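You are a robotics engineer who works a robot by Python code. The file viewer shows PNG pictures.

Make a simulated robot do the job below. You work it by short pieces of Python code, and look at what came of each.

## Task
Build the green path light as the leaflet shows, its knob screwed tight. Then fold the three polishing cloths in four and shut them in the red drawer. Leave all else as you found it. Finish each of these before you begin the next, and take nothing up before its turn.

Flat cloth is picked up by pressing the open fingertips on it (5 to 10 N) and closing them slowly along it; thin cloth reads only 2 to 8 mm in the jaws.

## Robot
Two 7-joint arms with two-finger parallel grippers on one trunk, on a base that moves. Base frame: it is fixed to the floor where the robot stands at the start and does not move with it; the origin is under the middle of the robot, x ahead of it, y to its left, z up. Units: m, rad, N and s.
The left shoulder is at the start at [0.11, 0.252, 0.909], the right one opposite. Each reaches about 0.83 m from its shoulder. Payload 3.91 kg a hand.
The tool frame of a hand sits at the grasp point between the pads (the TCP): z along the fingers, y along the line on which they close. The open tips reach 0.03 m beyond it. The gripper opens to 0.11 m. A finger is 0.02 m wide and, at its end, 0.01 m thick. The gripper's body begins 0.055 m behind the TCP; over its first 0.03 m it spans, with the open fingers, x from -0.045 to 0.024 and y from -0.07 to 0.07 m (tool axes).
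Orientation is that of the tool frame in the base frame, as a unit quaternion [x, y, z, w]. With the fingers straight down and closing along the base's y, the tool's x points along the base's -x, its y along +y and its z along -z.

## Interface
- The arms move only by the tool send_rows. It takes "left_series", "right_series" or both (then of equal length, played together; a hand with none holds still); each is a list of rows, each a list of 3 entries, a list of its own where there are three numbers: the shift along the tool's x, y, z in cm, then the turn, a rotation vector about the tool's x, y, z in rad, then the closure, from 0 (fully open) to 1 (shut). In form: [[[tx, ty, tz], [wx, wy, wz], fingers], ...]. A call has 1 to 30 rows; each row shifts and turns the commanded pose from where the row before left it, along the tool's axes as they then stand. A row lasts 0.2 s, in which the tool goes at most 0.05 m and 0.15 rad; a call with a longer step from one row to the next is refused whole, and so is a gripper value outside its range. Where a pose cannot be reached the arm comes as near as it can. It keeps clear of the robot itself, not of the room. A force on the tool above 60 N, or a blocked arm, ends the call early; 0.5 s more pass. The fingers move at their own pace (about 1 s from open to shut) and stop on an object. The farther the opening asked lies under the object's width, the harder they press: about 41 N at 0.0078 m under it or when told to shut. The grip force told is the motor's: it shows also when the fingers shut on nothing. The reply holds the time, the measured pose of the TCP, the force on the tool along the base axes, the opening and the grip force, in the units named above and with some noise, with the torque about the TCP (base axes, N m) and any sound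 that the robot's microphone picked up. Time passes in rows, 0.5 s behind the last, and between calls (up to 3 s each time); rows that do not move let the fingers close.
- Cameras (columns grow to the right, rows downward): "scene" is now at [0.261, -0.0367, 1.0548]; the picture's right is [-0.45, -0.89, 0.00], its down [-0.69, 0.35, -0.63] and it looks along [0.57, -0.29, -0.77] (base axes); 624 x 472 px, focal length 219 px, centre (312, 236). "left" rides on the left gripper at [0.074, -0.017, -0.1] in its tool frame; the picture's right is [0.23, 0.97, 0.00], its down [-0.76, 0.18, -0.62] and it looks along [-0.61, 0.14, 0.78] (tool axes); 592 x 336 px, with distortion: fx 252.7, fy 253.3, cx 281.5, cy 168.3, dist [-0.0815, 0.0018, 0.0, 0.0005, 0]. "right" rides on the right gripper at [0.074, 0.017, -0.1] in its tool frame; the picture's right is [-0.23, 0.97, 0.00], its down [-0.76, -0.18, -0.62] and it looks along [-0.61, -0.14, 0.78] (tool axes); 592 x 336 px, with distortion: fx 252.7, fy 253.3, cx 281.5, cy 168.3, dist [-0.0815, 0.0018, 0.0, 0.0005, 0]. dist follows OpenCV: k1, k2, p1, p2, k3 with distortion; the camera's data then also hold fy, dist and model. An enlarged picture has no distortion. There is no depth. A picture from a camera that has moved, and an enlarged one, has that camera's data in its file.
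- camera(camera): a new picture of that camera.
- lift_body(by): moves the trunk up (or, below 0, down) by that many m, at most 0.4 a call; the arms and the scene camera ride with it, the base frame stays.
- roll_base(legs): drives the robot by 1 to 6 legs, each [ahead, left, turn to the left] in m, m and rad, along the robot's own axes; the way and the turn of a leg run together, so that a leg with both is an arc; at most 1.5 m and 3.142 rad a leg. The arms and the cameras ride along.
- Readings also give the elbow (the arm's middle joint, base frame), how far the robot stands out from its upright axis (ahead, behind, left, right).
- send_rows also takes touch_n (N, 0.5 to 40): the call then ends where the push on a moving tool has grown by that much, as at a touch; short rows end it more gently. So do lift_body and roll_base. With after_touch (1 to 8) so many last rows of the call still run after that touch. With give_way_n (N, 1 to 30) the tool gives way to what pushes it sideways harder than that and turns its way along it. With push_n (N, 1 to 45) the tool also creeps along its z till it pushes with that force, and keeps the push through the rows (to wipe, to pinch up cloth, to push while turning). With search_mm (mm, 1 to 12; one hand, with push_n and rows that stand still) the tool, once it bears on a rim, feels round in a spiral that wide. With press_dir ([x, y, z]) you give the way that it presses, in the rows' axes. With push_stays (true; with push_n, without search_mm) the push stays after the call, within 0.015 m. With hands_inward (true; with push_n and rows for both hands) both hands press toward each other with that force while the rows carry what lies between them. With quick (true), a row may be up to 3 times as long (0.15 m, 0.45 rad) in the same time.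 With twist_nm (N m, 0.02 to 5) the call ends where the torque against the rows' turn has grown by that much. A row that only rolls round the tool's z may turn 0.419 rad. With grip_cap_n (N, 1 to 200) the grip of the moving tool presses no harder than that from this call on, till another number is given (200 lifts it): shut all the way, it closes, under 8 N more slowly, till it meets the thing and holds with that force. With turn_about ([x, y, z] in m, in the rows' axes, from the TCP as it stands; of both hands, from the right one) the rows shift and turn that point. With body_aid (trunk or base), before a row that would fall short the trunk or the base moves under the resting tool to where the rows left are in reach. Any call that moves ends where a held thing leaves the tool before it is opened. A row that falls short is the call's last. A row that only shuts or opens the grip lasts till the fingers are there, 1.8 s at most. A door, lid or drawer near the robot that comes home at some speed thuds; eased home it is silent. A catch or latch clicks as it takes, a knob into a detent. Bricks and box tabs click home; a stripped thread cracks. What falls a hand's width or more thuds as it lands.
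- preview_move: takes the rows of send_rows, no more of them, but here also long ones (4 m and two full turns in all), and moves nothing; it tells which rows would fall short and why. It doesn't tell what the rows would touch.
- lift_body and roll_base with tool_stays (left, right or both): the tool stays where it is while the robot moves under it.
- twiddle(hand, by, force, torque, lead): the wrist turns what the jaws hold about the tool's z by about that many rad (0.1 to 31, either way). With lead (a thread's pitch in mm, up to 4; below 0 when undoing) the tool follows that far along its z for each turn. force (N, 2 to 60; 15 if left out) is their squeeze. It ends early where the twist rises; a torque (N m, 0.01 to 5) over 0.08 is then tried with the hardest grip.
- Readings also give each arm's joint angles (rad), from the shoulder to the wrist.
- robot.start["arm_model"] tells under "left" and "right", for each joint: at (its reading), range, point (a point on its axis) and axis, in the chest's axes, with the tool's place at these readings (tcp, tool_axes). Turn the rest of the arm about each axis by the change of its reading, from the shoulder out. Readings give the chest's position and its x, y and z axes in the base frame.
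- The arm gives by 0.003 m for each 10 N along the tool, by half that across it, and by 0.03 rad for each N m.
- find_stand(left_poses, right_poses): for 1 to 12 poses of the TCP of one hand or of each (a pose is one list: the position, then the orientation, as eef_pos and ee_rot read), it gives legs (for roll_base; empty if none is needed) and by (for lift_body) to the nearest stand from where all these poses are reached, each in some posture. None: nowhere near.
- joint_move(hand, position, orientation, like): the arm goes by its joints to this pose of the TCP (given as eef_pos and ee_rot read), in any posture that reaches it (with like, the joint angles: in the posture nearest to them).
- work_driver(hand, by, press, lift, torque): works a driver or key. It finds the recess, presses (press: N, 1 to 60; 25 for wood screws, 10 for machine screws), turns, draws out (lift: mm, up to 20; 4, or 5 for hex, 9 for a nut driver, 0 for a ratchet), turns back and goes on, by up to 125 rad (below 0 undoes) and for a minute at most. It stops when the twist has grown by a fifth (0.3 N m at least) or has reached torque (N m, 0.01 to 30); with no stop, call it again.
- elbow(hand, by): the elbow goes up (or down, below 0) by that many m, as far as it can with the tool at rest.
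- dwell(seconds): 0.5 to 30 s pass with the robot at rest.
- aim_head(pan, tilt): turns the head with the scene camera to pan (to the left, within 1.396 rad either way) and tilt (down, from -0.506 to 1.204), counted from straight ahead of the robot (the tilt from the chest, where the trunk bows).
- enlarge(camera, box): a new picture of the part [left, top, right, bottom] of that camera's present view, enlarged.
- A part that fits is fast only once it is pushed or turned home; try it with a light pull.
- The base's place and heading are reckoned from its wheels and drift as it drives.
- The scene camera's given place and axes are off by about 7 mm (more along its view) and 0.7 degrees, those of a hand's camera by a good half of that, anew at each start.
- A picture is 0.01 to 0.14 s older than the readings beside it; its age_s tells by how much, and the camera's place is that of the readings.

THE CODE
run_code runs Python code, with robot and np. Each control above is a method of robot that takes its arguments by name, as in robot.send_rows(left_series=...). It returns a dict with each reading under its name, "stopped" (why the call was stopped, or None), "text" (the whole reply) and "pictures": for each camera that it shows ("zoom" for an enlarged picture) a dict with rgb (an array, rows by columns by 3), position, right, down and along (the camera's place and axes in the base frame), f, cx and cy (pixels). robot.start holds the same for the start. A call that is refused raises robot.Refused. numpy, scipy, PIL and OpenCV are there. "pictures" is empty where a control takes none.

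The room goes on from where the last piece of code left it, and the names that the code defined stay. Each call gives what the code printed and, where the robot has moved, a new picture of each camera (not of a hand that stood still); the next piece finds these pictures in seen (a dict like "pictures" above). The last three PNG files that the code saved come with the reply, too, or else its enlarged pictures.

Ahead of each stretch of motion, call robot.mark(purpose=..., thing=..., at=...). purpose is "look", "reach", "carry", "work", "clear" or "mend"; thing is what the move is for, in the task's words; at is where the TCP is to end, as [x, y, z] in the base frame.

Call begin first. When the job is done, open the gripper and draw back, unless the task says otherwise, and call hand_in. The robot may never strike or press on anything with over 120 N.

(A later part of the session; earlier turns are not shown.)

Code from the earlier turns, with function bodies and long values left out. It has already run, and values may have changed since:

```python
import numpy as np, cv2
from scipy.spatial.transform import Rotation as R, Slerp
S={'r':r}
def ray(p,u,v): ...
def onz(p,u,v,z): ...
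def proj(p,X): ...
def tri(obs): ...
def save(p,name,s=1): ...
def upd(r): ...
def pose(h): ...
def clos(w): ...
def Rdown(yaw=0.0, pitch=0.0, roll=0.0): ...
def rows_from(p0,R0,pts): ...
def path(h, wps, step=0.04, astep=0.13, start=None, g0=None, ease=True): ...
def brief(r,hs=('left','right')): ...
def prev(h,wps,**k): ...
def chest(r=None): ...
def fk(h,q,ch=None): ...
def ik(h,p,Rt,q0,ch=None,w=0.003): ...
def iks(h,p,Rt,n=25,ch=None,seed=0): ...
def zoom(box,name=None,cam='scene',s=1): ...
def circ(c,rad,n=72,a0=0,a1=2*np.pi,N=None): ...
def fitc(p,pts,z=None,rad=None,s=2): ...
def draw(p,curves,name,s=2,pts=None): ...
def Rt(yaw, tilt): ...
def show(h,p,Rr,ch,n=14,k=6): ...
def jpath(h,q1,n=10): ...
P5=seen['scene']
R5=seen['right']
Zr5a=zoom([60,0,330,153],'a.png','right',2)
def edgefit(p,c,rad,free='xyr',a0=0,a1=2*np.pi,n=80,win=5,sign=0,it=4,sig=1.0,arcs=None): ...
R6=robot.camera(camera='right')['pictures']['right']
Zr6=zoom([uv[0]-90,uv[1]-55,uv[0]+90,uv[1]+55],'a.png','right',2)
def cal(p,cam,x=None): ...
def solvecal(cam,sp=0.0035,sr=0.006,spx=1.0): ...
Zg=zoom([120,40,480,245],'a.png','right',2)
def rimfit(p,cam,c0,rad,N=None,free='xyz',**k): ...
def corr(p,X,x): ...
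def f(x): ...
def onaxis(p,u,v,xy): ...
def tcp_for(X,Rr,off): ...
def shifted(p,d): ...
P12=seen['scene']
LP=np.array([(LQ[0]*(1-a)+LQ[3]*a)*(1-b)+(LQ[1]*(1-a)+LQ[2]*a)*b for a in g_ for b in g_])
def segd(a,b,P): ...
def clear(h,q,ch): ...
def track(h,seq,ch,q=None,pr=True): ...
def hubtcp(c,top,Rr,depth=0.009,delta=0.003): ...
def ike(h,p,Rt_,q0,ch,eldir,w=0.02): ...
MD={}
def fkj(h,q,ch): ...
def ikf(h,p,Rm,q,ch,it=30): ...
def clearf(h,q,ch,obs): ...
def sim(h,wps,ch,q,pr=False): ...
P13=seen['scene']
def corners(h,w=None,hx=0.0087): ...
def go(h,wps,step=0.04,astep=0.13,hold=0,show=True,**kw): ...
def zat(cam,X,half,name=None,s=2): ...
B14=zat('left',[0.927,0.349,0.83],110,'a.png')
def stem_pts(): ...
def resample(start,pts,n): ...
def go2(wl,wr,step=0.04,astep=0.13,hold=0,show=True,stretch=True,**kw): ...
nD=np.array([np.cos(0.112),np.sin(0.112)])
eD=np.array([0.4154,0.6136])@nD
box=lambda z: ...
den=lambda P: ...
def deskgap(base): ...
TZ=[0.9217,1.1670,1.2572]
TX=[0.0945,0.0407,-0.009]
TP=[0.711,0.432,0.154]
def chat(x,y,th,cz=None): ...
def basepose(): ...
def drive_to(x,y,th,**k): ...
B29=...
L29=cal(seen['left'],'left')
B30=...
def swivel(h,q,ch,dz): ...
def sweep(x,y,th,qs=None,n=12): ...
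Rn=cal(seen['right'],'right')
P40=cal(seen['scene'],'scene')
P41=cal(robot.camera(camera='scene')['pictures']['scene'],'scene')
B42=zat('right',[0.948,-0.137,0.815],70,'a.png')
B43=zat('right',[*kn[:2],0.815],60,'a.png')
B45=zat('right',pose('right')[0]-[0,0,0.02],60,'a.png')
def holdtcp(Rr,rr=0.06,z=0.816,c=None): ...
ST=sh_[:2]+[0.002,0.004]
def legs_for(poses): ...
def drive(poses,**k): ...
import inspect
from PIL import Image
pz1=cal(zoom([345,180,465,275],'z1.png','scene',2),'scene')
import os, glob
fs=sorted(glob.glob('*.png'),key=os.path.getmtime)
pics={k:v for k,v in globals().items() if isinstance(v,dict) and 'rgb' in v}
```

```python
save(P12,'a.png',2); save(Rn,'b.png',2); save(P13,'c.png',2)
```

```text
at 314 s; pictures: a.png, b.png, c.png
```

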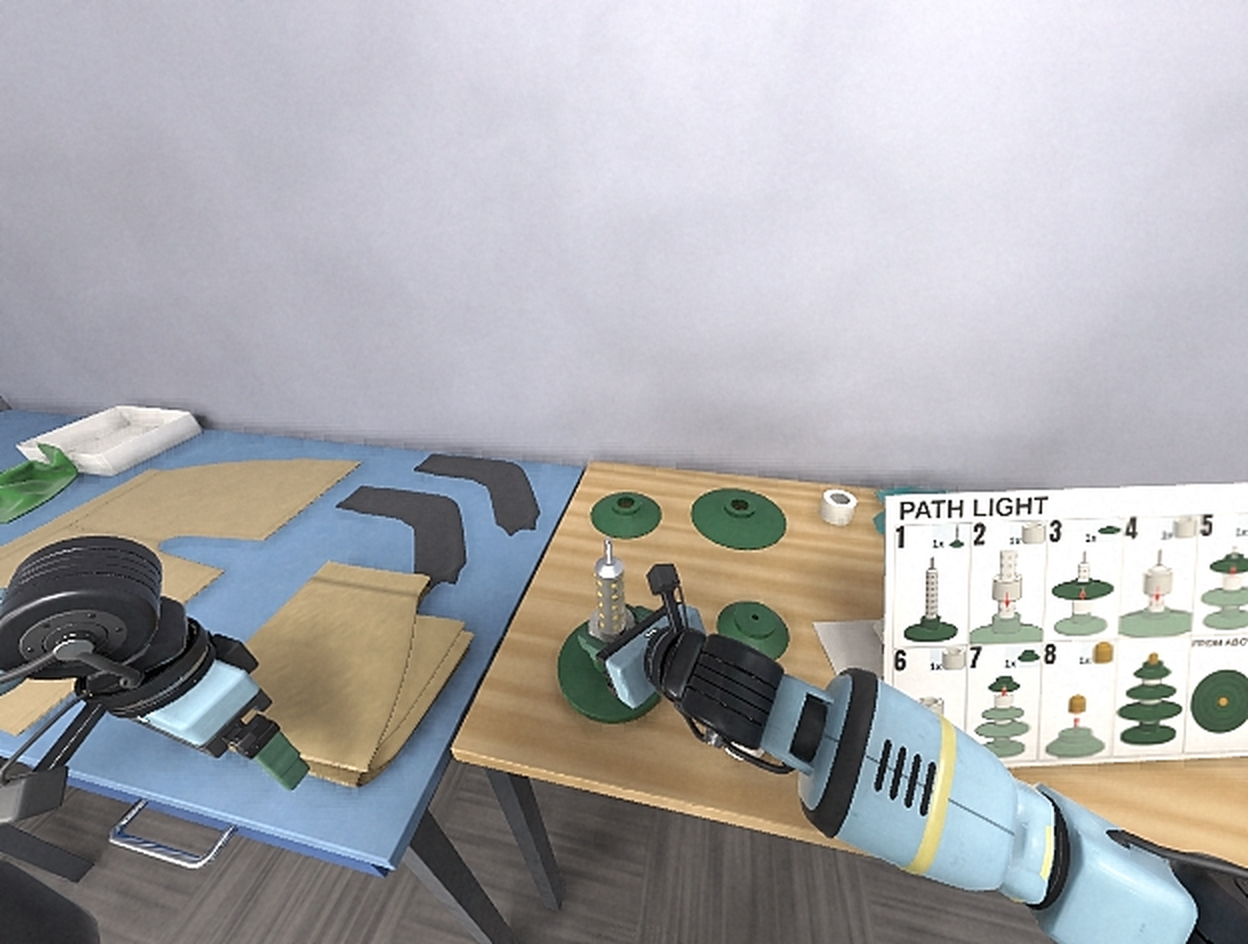

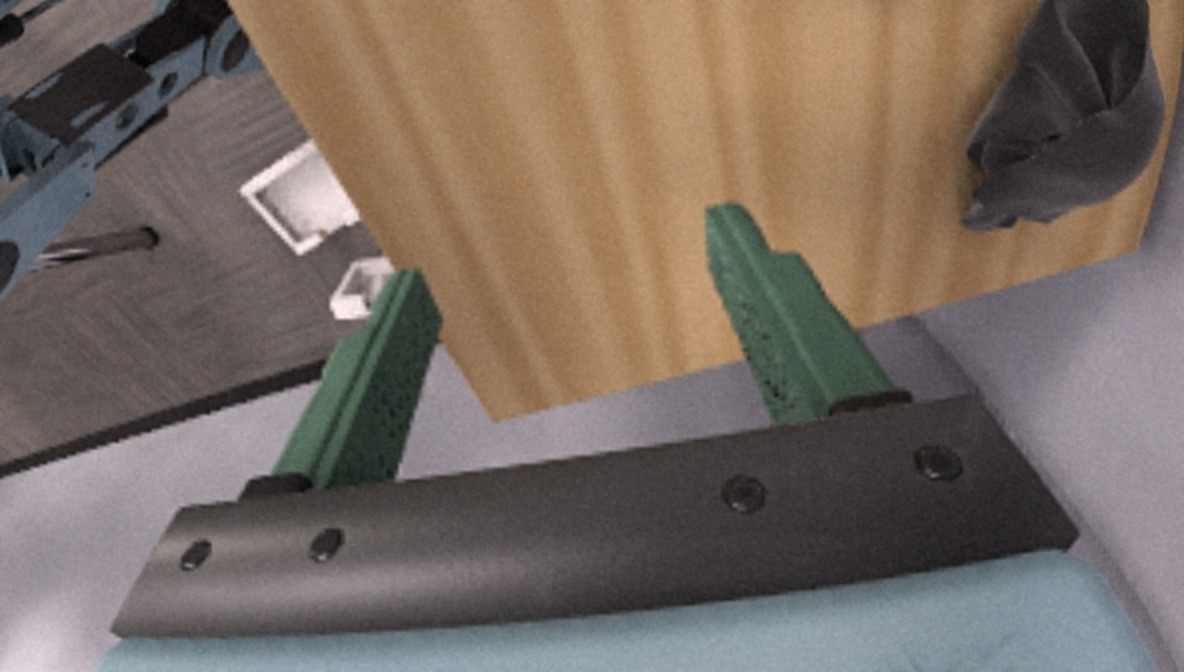

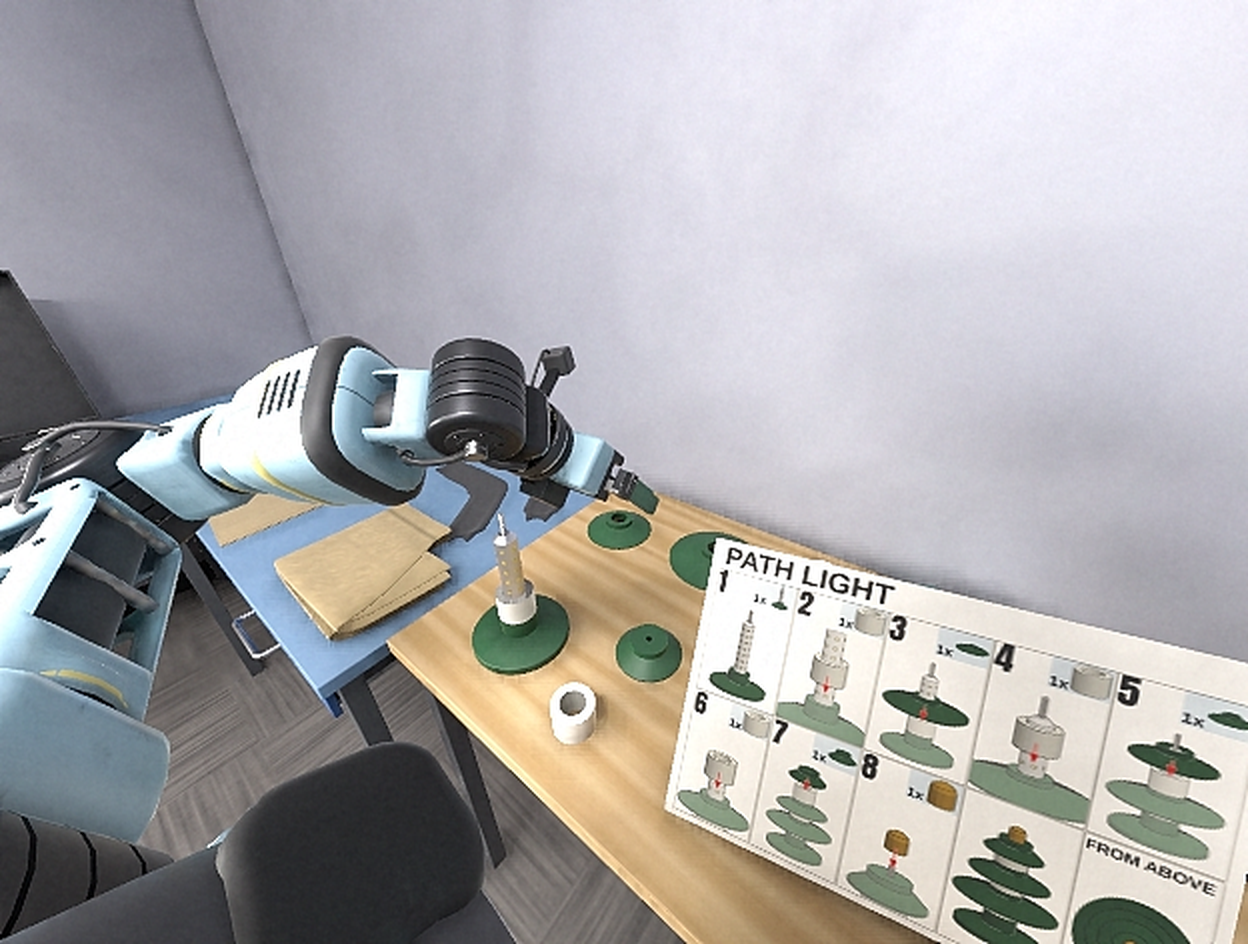

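```python
def sheet(L,name,cols=2,s=1):
    ims=[Image.fromarray(p['rgb']).resize((int(592*s),int(336*s)),Image.LANCZOS) for p in L]
    W,H=ims[0].size; rows=(len(ims)+cols-1)//cols
    o=Image.new('RGB',(W*cols,H*rows))
    for i,im in enumerate(ims): o.paste(im,((i%cols)*W,(i//cols)*H))
    o.save(name)
sheet([R5,R6,L29,B42],'a.png',2,1.3)
sheet([Zr5a,B14,B45,B43],'b.png',2,1.3)
save(R5,'c.png',2.4)
```

```text
at 314 s; pictures: a.png, b.png, c.png
```

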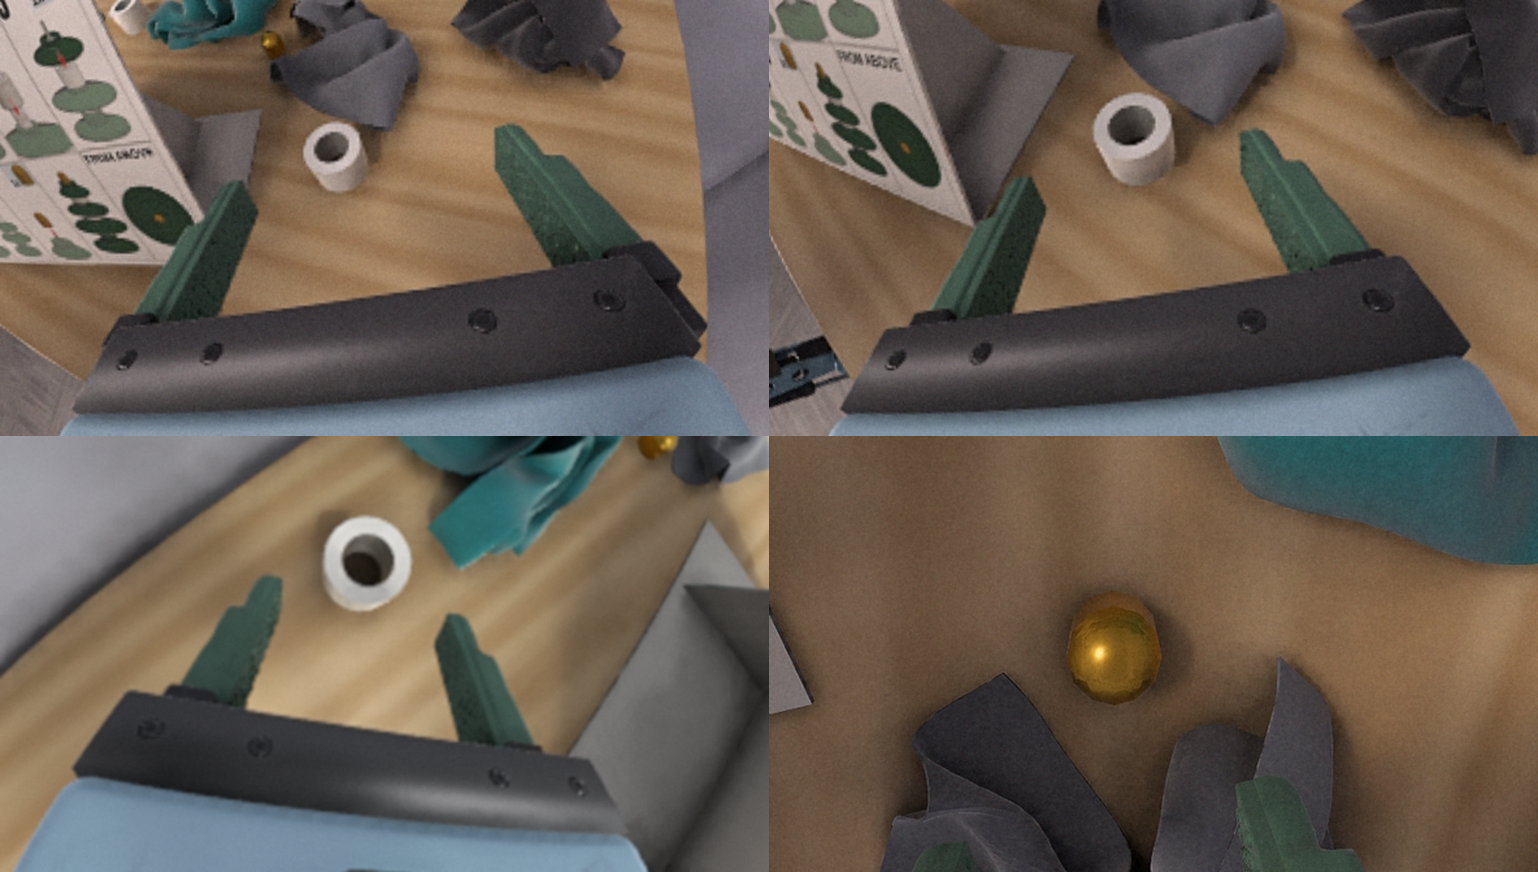

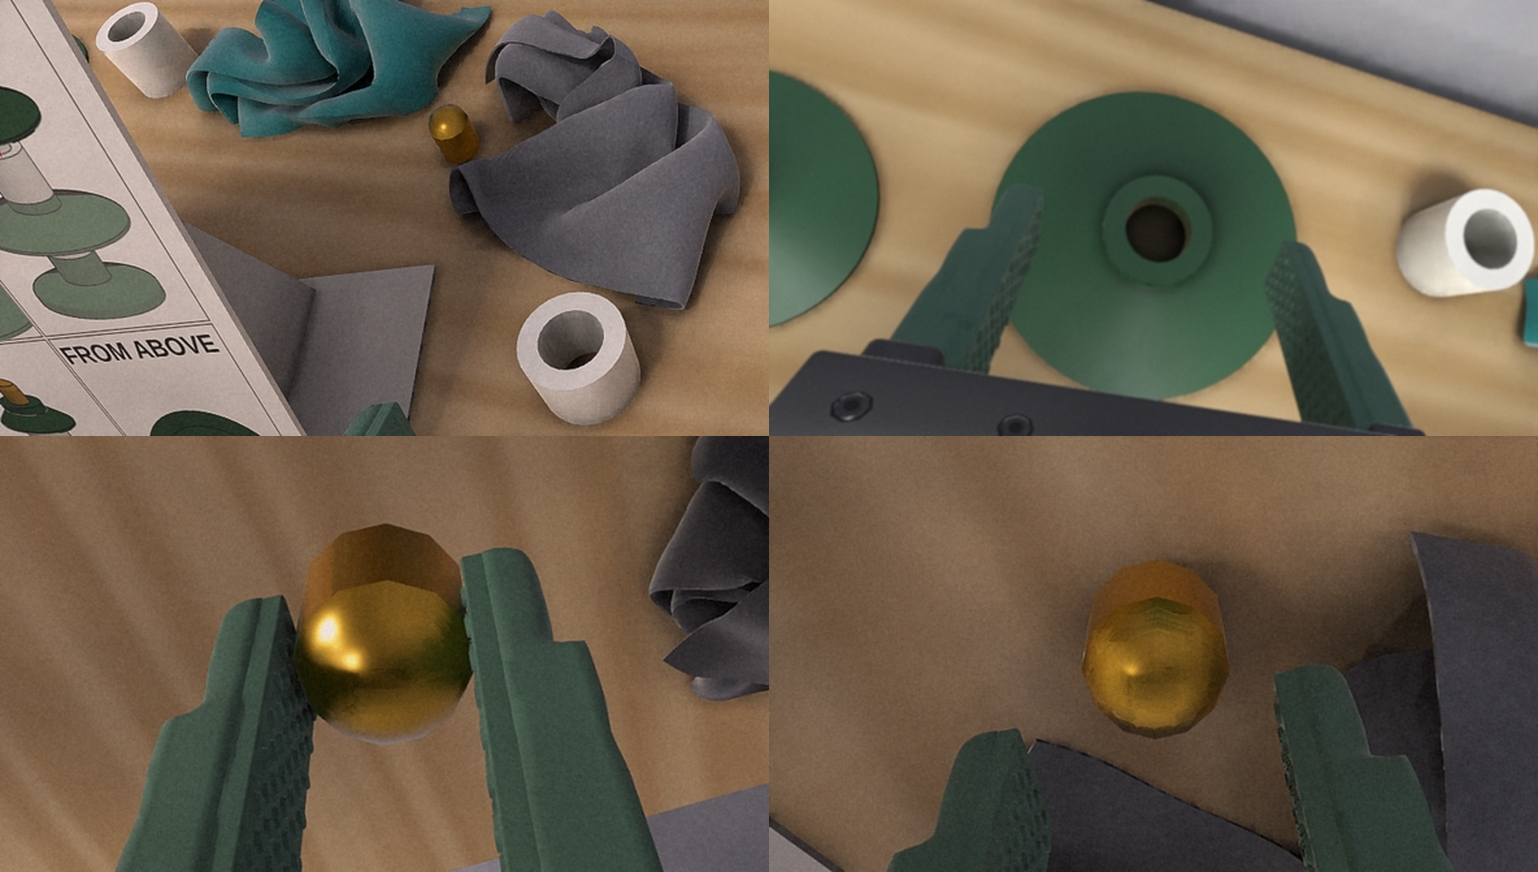

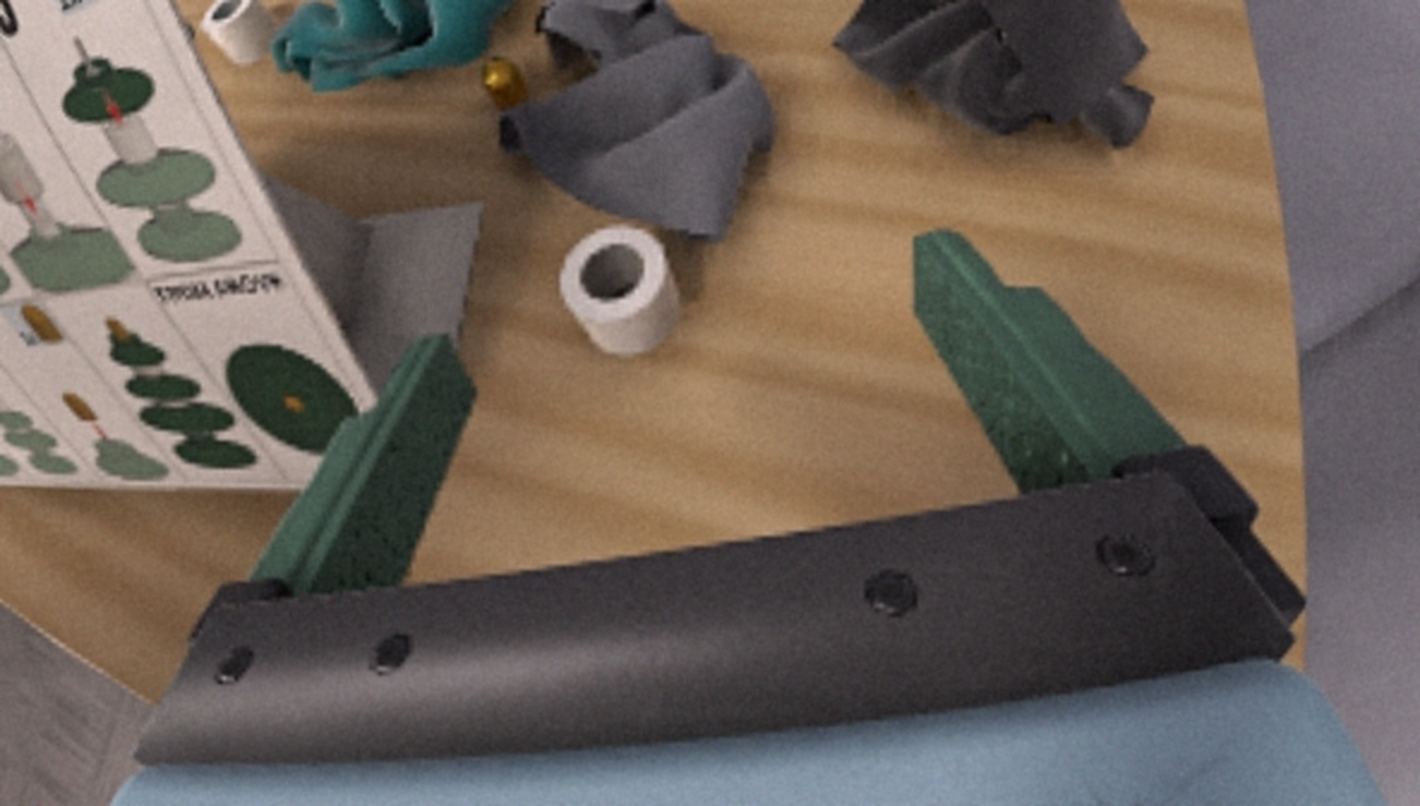

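```python
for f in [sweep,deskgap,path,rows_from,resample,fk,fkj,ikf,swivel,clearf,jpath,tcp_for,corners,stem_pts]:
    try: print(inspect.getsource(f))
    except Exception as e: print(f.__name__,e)
print(TZ,TX,TP)
ps=cal(robot.start['pictures']['scene'],'scene')
for n,(u,v) in dict(foamA=(934,625),foamB=(1000,583),foamC=(990,692),foamD=(938,701),foamE=(885,772),leg=(780,562),wall1=(1057,598),wall2=(850,472)).items():
    print(n,onz(ps,u/2,v/2,0.0).round(3),onz(ps,u/2,v/2,0.06).round(3))
pr=cal(Rn,'right')
for n,(u,v) in dict(a=(242,192),b=(298,252),c=(310,142),d=(332,300),e=(335,318),f=(352,260),tleg=(150,238),w1=(0,470),w2=(320,375)).items():
    print(n,onz(pr,u/2,v/2,0.0).round(3),onz(pr,u/2,v/2,0.06).round(3))
for n,(u,v) in dict(FR=(497,421),BR=(1140,247),F=(228,0),dk1=(965,222),dk2=(970,152),dk3=(1050,0),dk4=(1160,130)).items():
    print(n,onz(pr,u/2,v/2,0.80).round(3))
```

```text
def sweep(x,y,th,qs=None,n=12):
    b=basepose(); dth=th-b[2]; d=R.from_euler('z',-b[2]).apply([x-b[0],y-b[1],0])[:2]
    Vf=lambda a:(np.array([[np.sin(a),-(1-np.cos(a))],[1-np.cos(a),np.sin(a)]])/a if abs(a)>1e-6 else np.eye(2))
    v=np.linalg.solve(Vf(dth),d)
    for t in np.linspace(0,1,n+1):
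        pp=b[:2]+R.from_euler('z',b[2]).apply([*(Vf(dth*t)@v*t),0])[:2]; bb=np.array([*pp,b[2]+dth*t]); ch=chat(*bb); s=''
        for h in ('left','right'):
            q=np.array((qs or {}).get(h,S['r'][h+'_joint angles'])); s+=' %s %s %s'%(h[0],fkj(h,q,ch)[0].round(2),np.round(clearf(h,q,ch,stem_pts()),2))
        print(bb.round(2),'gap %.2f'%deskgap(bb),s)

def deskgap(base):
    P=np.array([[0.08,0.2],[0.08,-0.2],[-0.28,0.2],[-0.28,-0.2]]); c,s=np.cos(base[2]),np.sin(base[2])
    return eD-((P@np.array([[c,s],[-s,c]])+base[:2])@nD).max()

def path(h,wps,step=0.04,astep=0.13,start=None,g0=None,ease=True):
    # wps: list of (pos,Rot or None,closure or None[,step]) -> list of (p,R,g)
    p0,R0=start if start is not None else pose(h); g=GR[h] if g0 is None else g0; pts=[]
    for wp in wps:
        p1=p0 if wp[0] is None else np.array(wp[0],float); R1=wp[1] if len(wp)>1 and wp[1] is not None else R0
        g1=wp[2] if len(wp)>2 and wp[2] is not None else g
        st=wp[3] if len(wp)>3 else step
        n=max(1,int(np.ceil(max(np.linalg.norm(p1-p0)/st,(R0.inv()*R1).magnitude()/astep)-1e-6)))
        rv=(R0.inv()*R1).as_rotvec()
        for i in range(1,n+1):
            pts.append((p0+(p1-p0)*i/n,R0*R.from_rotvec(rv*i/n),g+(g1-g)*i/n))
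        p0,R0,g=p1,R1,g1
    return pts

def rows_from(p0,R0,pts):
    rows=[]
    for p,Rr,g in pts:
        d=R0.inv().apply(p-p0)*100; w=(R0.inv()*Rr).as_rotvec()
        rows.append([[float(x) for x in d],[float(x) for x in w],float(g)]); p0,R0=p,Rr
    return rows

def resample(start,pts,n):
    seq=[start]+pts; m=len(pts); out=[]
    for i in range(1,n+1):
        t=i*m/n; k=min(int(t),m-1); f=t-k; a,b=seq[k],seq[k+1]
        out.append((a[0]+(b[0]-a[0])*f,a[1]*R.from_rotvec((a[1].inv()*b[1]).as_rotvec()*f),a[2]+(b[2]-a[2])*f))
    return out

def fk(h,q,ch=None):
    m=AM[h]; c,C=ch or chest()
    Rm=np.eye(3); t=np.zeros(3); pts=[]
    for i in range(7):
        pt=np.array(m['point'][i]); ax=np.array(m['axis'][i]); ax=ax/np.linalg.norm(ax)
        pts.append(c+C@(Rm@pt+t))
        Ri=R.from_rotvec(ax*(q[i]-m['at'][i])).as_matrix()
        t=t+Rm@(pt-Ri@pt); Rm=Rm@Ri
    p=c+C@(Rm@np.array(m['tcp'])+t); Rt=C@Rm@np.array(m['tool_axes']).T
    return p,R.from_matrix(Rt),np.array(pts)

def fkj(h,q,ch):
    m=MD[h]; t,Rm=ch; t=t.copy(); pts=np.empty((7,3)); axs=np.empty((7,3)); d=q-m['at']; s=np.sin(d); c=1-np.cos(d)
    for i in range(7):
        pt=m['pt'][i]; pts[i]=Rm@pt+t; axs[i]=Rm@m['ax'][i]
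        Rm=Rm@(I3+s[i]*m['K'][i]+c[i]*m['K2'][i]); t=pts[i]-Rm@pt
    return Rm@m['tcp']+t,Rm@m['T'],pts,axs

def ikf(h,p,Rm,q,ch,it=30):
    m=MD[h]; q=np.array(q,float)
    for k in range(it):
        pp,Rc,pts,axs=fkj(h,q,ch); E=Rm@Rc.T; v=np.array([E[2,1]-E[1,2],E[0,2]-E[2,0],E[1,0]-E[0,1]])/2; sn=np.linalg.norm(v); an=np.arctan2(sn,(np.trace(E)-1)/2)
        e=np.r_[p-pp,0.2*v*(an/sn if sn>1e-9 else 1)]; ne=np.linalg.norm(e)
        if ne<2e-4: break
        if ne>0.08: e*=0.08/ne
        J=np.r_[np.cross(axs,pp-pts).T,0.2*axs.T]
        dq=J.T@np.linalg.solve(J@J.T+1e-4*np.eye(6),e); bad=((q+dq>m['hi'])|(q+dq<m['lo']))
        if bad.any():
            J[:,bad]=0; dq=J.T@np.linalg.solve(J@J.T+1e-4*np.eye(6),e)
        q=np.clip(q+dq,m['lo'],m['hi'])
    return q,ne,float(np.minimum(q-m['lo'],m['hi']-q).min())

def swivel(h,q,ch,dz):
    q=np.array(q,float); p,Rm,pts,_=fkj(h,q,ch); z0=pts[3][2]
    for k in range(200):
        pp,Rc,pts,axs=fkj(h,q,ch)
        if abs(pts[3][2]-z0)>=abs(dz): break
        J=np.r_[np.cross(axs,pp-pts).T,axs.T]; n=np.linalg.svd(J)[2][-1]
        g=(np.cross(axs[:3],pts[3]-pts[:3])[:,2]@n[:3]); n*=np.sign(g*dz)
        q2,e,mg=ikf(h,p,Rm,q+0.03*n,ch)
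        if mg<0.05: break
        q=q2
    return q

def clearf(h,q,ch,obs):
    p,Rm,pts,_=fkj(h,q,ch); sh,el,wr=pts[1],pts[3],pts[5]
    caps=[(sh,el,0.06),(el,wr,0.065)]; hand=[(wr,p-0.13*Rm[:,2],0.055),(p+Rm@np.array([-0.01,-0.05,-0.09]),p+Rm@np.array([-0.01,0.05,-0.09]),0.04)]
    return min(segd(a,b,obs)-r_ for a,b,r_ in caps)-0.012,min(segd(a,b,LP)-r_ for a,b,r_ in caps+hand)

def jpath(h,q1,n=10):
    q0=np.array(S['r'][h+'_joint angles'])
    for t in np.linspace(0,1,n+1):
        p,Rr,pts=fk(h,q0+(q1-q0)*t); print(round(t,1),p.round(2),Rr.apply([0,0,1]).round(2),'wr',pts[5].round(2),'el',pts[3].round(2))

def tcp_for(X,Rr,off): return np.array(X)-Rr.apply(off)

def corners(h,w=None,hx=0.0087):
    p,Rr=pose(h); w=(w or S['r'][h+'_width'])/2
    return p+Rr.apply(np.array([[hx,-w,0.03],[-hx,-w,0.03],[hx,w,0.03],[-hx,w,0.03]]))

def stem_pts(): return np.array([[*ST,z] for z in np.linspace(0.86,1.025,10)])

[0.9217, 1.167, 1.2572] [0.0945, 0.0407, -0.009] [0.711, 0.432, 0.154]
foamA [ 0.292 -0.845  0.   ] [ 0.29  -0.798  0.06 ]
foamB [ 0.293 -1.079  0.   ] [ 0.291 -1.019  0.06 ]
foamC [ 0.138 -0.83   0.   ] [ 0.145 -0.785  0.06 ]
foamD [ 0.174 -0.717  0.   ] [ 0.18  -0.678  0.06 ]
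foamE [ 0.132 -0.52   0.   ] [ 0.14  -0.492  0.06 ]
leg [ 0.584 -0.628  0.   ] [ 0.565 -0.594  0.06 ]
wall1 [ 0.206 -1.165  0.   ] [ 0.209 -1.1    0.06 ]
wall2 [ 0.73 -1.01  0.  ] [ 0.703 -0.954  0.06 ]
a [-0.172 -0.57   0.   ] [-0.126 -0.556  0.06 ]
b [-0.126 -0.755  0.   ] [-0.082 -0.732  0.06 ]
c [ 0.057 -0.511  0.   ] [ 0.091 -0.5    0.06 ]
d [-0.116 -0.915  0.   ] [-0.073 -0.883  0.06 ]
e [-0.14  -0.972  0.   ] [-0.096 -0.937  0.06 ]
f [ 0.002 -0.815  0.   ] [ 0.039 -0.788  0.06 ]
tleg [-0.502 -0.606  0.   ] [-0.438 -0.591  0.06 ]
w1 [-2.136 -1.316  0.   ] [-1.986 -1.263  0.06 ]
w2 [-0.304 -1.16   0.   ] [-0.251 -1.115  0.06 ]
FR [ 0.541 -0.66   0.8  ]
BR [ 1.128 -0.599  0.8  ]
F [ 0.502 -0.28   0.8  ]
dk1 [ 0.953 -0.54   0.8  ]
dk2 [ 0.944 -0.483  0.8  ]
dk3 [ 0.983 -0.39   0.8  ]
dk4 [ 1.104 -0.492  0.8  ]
at 314 s; pictures: none, as the robot has not moved
```

```python
save(L29,'a.png',2); save(B29,'b.png',2); save(Zr5a,'c.png',2)
for h in ('left','right'): print(h,MD[h]['lo'].round(2),MD[h]['hi'].round(2))
print(ST,LP.shape,nD,eD)
```

```text
left [-1.15 -0.4  -2.57  0.03 -2.86 -2.01 -3.  ] [2.97 2.57 2.57 2.51 2.86 2.01 3.  ]
right [-1.15 -0.4  -2.57  0.03 -2.86 -2.01 -3.  ] [2.97 2.57 2.57 2.51 2.86 2.01 3.  ]
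[0.5759 0.4672] (196, 3) [0.9937 0.1118] 0.4813769463452565
at 314 s; pictures: a.png, b.png, c.png
```

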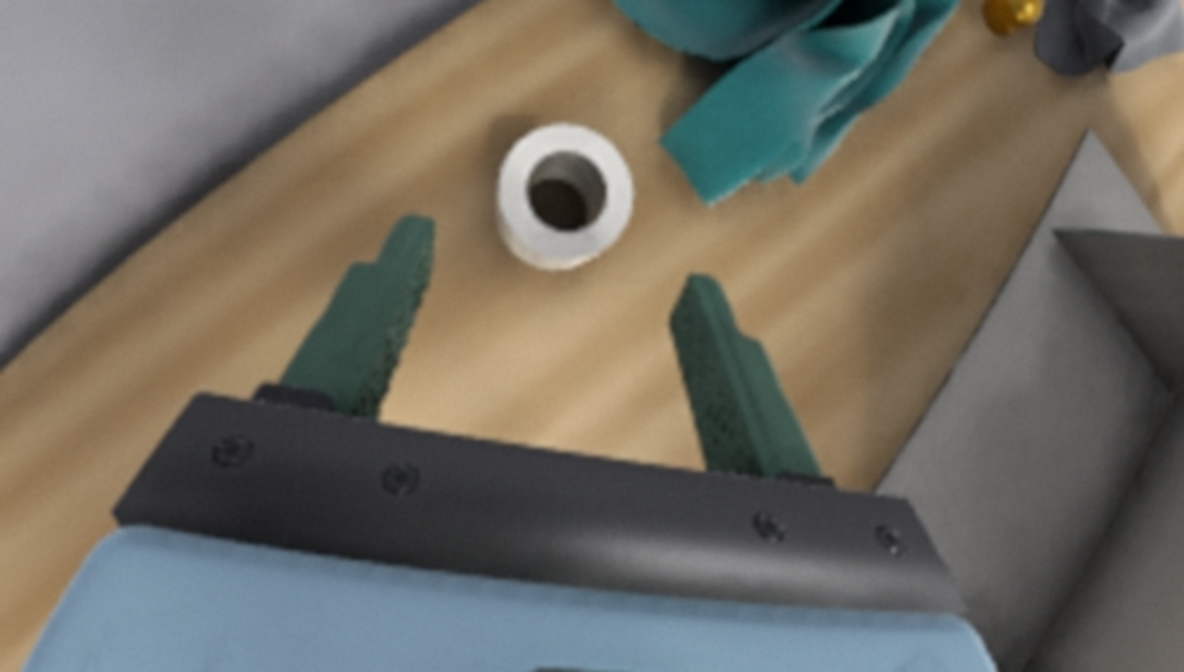

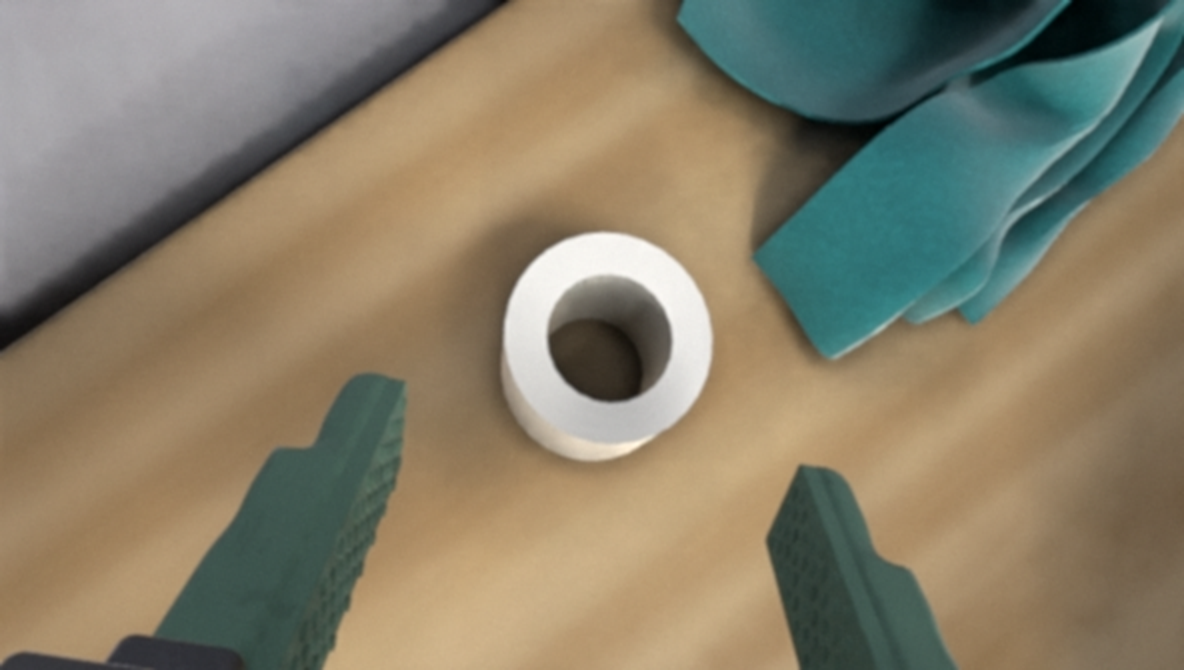

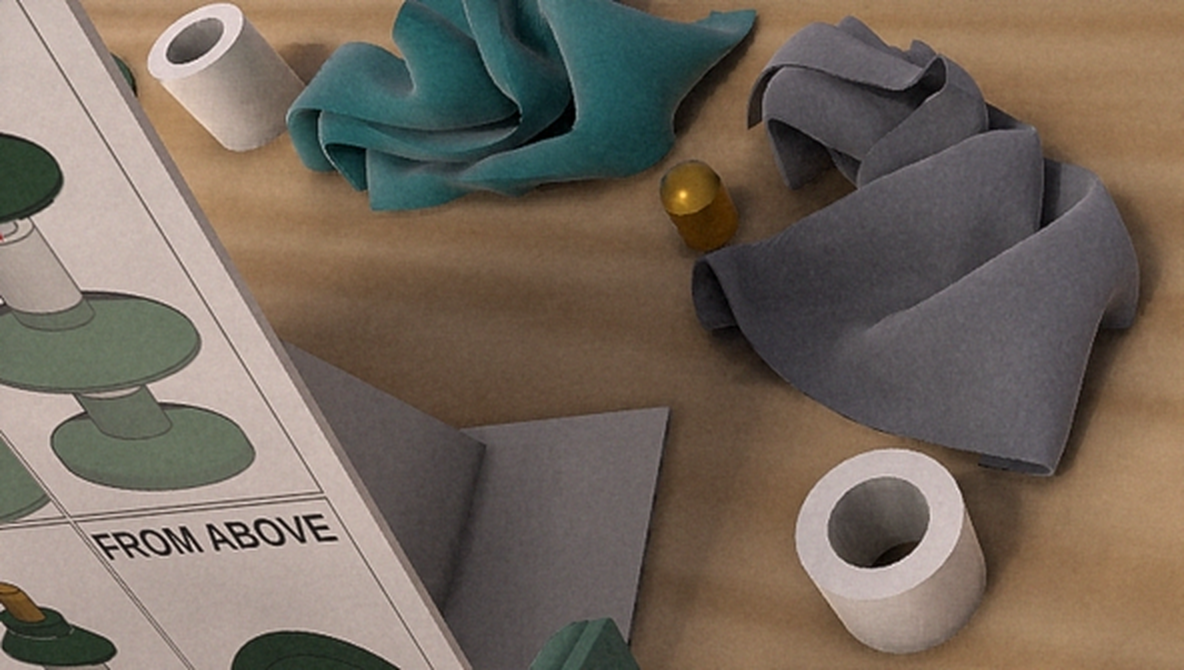

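```python
def px(u,v): return u/2-.25,v/2-.25
c5a=cal(Zr5a,'right')
print(tri([(B29,*px(755,260)),(c5a,*px(305,88))]))
for z in (0.80,0.81,0.82,0.83):
    print(z,onz(B29,*px(755,260),z).round(3),onz(B29,*px(832,360),z).round(3),onz(B29,*px(945,90),z).round(3),proj(c5a,onz(B29,*px(755,260),z))*2)
for n,(u,v) in dict(tealR=(755,12),tealF=(372,210),greyC=(750,127),greyF=(1055,475),greyC2=(980,468),greyL=(695,270),greyR=(1138,300),greyB=(850,17),foot=(668,407)).items():
    print(n,onz(c5a,*px(u,v),0.805).round(3))
sheet([B30,B14,Zr6,Zg],'a.png',2,1.3)
```

```text
(array([0.9774, 0.1205, 0.8207]), [0.0034, 0.0034])
0.8 [0.983 0.108 0.8  ] [0.943 0.103 0.8  ] [0.998 0.022 0.8  ] [[362.0695 112.725 ]]
0.81 [0.982 0.113 0.81 ] [0.943 0.108 0.81 ] [0.996 0.03  0.81 ] [[338.809   95.8688]]
0.82 [0.981 0.119 0.82 ] [0.944 0.114 0.82 ] [0.994 0.039 0.82 ] [[314.7937  78.4657]]
0.83 [0.979 0.124 0.83 ] [0.944 0.119 0.83 ] [0.992 0.047 0.83 ] [[289.9865  60.4886]]
tealR [ 1.07  -0.099  0.805]
tealF [0.919 0.049 0.805]
greyC [ 0.998 -0.132  0.805]
greyF [ 0.857 -0.333  0.805]
greyC2 [ 0.853 -0.305  0.805]
greyL [ 0.916 -0.146  0.805]
greyR [ 0.936 -0.336  0.805]
greyB [ 1.071 -0.151  0.805]
foot [ 0.849 -0.169  0.805]
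at 314 s; pictures: a.png
```

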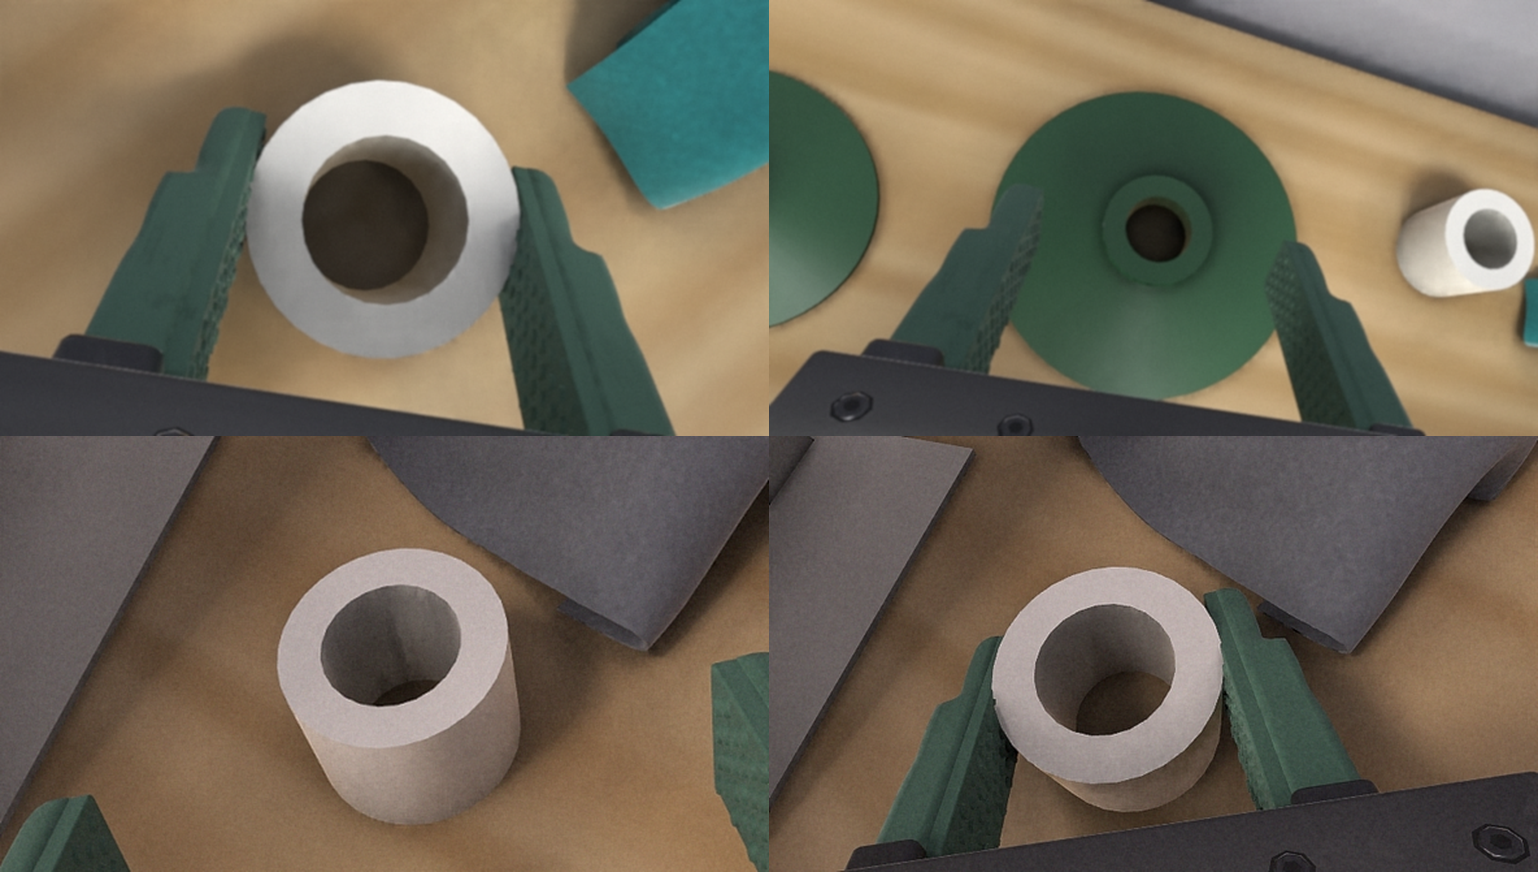

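```python
def sweep2(poses,n=5):
    b=basepose()
    Vf=lambda a:(np.array([[np.sin(a),-(1-np.cos(a))],[1-np.cos(a),np.sin(a)]])/a if abs(a)>1e-6 else np.eye(2))
    for L in legs_for(poses):
        for t in np.linspace(0,1,n+1)[1:]:
            pp=b[:2]+R.from_euler('z',b[2]).apply([*(Vf(L[2]*t)@np.array(L[:2])*t),0])[:2]; bb=np.array([*pp,b[2]+L[2]*t]); ch=chat(*bb); s=''
            for h in ('left','right'):
                q=np.array(S['r'][h+'_joint angles']); f=fkj(h,q,ch); s+=' %s %s el %s %s'%(h[0],f[0].round(2),f[2][3][:2].round(2),np.round(clearf(h,q,ch,stem_pts()),2))
            print(bb.round(2),'gap %.2f'%deskgap(bb),s)
        b=bb
sweep2([(-0.36,0.92,4.45),(-0.08,0.48,5.88)])
ql=np.array(S['r']['left_joint angles'])
for base in [(0.30,0.13,-0.35),(0.30,0.2,-0.4),(0.28,0.2,-0.55),(0.27,0.25,-0.55),(0.29,0.13,-0.55)]:
  for tilt in (0.35,0.55):
    Rg=Rt(-0.64,tilt); tip=np.array([0.972,0.106,0.803]); g=tip-Rg.apply([0,0,0.03]); ch=chat(*base)
    q,o=sim('left',[(g+[-0.12,0.15,0.33],Rg,.5),(g+[-0.02,0.02,0.12],Rg,.5),(g,Rg,.5)],ch,ql)
    print(base,tilt,'gap %.2f'%deskgap(np.array(base)),np.round(o,3),q.round(2),fkj('left',q,ch)[2][3].round(2))
```

```text
[-0.52  0.95  3.27] gap 0.60  l [-0.84  0.54  1.08] el [-0.54  0.37] [1.04 1.11] r [-0.89  1.24  1.1 ] el [-0.68  1.51] [1.3  1.51]
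[-0.48  0.92  3.56] gap 0.53  l [-0.67  0.44  1.08] el [-0.34  0.36] [0.86 0.92] r [-0.93  1.09  1.1 ] el [-0.81  1.41] [1.3  1.51]
[-0.44  0.91  3.86] gap 0.47  l [-0.49  0.39  1.08] el [-0.14  0.41] [0.67 0.76] r [-0.92  0.94  1.1 ] el [-0.89  1.28] [1.29 1.49]
[-0.4   0.91  4.15] gap 0.45  l [-0.29  0.4   1.08] el [0.03 0.52] [0.5  0.66] r [-0.86  0.8   1.1 ] el [-0.94  1.13] [1.27 1.46]
[-0.36  0.92  4.45] gap 0.45  l [-0.11  0.47  1.08] el [0.17 0.68] [0.42 0.64] r [-0.77  0.68  1.1 ] el [-0.94  0.97] [1.23 1.37]
[-0.36  0.81  4.74] gap 0.53  l [0.01 0.44 1.08] el [0.21 0.72] [0.41 0.61] r [-0.68  0.46  1.1 ] el [-0.93  0.69] [1.18 1.24]
[-0.33  0.7   5.02] gap 0.52  l [0.13 0.45 1.08] el [0.25 0.78] [0.4  0.54] r [-0.54  0.27  1.1 ] el [-0.85  0.43] [1.1  1.08]
[-0.27  0.6   5.31] gap 0.47  l [0.24 0.5  1.08] el [0.26 0.84] [0.36 0.49] r [-0.35  0.13  1.1 ] el [-0.69  0.2 ] [0.96 0.91]
[-0.18  0.53  5.59] gap 0.40  l [0.34 0.57 1.08] el [0.26 0.91] [0.31 0.49] r [-0.13  0.05  1.1 ] el [-0.47  0.02] [0.8  0.73]
[-0.08  0.48  5.88] gap 0.34  l [0.41 0.67 1.08] el [0.24 0.97] [0.31 0.51] r [0.1  0.04 1.1 ] el [-0.21 -0.09] [0.63 0.54]
(0.3, 0.13, -0.35) 0.35 gap 0.01 [0.    0.307 0.079 0.049] [ 1.17  0.35 -1.18  0.87 -2.16  1.02  0.21] [0.69 0.35 1.09]
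(0.3, 0.13, -0.35) 0.55 gap 0.01 [0.    0.311 0.048 0.063] [ 1.08  0.47 -1.18  1.09 -2.31  0.83  0.36] [0.68 0.39 1.07]
(0.3, 0.2, -0.4) 0.35 gap -0.01 [0.    0.264 0.074 0.055] [ 1.21  0.22 -1.19  0.7  -2.17  1.    0.24] [0.7  0.35 1.1 ]
(0.3, 0.2, -0.4) 0.55 gap -0.01 [0.    0.298 0.045 0.073] [ 1.11  0.35 -1.2   0.97 -2.35  0.84  0.44] [0.69 0.4  1.07]
(0.28, 0.2, -0.55) 0.35 gap -0.01 [0.    0.298 0.077 0.072] [ 1.15  0.46 -1.16  0.89 -2.17  1.02  0.34] [0.71 0.37 1.09]
(0.28, 0.2, -0.55) 0.55 gap -0.01 [0.    0.295 0.052 0.082] [ 1.06  0.56 -1.17  1.11 -2.35  0.84  0.53] [0.71 0.42 1.08]
(0.27, 0.25, -0.55) 0.35 gap -0.00 [0.    0.259 0.075 0.047] [ 1.24  0.22 -1.14  0.52 -2.14  0.96  0.2 ] [0.69 0.34 1.11]
(0.27, 0.25, -0.55) 0.55 gap -0.00 [0.    0.321 0.047 0.073] [ 1.13  0.39 -1.17  0.87 -2.33  0.81  0.46] [0.69 0.4  1.08]
(0.29, 0.13, -0.55) 0.35 gap -0.01 [0.    0.337 0.089 0.08 ] [ 1.07  0.68 -1.15  1.16 -2.16  1.02  0.38] [0.72 0.38 1.09]
(0.29, 0.13, -0.55) 0.55 gap -0.01 [0.    0.268 0.067 0.083] [ 0.99  0.77 -1.16  1.32 -2.33  0.82  0.56] [0.71 0.42 1.08]
at 314 s; pictures: none, as the robot has not moved
```

```python
P=[(-0.32,0.98,4.45),(0.0,0.58,5.92)]
sweep2(P,4)
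robot.mark(purpose='reach',thing='teal polishing cloth',at=[0.97,0.11,0.83])
r=drive(P)
r=upd(robot.aim_head(pan=-0.25,tilt=0.62))
```

```text
[-0.49  0.95  3.34] gap 0.57  l [-0.78  0.52  1.08] el [-0.47  0.37] [0.99 1.04] r [-0.89  1.21  1.1 ] el [-0.7   1.49] [1.29 1.5 ]
[-0.43  0.94  3.71] gap 0.46  l [-0.55  0.43  1.08] el [-0.2  0.4] [0.73 0.82] r [-0.9   1.03  1.1 ] el [-0.82  1.37] [1.28 1.49]
[-0.37  0.95  4.08] gap 0.41  l [-0.3   0.43  1.08] el [0.03 0.53] [0.5  0.66] r [-0.84  0.87  1.1 ] el [-0.89  1.21] [1.26 1.46]
[-0.32  0.98  4.45] gap 0.40  l [-0.07  0.53  1.08] el [0.21 0.74] [0.42 0.66] r [-0.73  0.74  1.1 ] el [-0.9   1.03] [1.22 1.36]
[-0.3   0.84  4.82] gap 0.49  l [0.1  0.51 1.08] el [0.28 0.8 ] [0.41 0.58] r [-0.6   0.47  1.1 ] el [-0.86  0.68] [1.13 1.16]
[-0.24  0.72  5.18] gap 0.42  l [0.25 0.55 1.08] el [0.32 0.89] [0.36 0.51] r [-0.38  0.26  1.1 ] el [-0.7   0.37] [0.95 0.94]
[-0.13  0.63  5.55] gap 0.34  l [0.39 0.65 1.08] el [0.32 0.99] [0.31 0.52] r [-0.1   0.15  1.1 ] el [-0.44  0.13] [0.73 0.7 ]
[-0.    0.58  5.92] gap 0.25  l [0.48 0.79 1.08] el [0.3  1.08] [0.36 0.57] r [0.2  0.15 1.1 ] el [-0.11  0.01] [0.51 0.45]
[[-0.2, 0.13, 1.48], [0.55, 0.11, 1.47]]
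STOPPED: stopped in leg 2: the robot was blocked (the scanner: something stands in an arm's way); the commanded pose is now the measured one
left p [0.3719 0.6276 1.0767] z [ 0.151 -0.198 -0.968] y [-0.822 -0.569 -0.012] F [0.1, 0.3, 0.1] T [-0.04, 0.01, -0.01] w 0.0549 gf 0.0 el [0.3281, 0.971, 1.2211]
right p [-0.1426  0.1599  1.0998] z [ 0.194 -0.168 -0.967] y [-0.656 -0.755 -0.   ] F [-0.5, -0.2, -0.2] T [0.01, -0.07, 0.02] w 0.0501 gf 0.0 el [-0.4853, 0.1589, 1.248]
  >> stops so far: 2
  >> stopped in leg 2: the robot was blocked (the scanner: something stands in an arm's way); the commanded pose is now the measured one
base [-0.1491, 0.6367, -0.782] [-0.1476  0.6351 -0.7862] [0.44, 0.28, 0.65, 0.64]
at 326 s; pictures: scene, right, left
```

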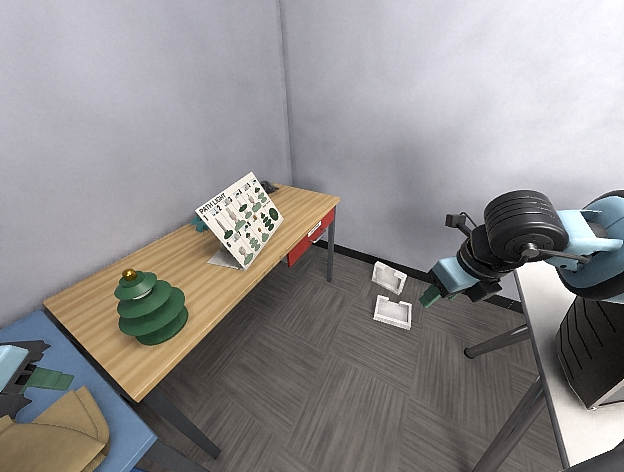

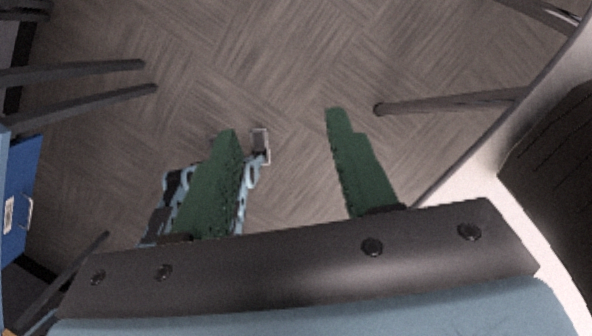

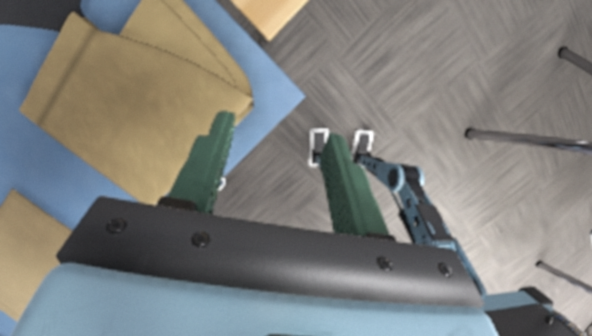

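```python
P60=cal(seen['scene'],'scene')
DESK=[np.array(x) for x in [(0.415,0.614,0.8),(0.559,-0.657,0.8),(0.532,0.158,0.80),(0.674,0.211,1.06),(0.793,-0.176,1.065),(0.673,-0.234,0.80),(0.5759,0.4672,1.04),(0.584,-0.628,0)]]
draw(P60,[],'a.png',2,pts=DESK)
Z60=cal(zoom([170,150,430,346],None,'scene'),'scene'); draw(Z60,[],'b.png',2,pts=DESK)
print(onz(P60,588,408,0.75),onz(P60,557,340,0.75),onz(P60,517,272,0.75),onz(P60,562,471,0.75))
```

```text
[-0.557  -0.0004  0.75  ] [-0.5346 -0.1937  0.75  ] [-0.4641 -0.5029  0.75  ] [-0.4731  0.1786  0.75  ]
at 326 s; pictures: a.png, b.png
```

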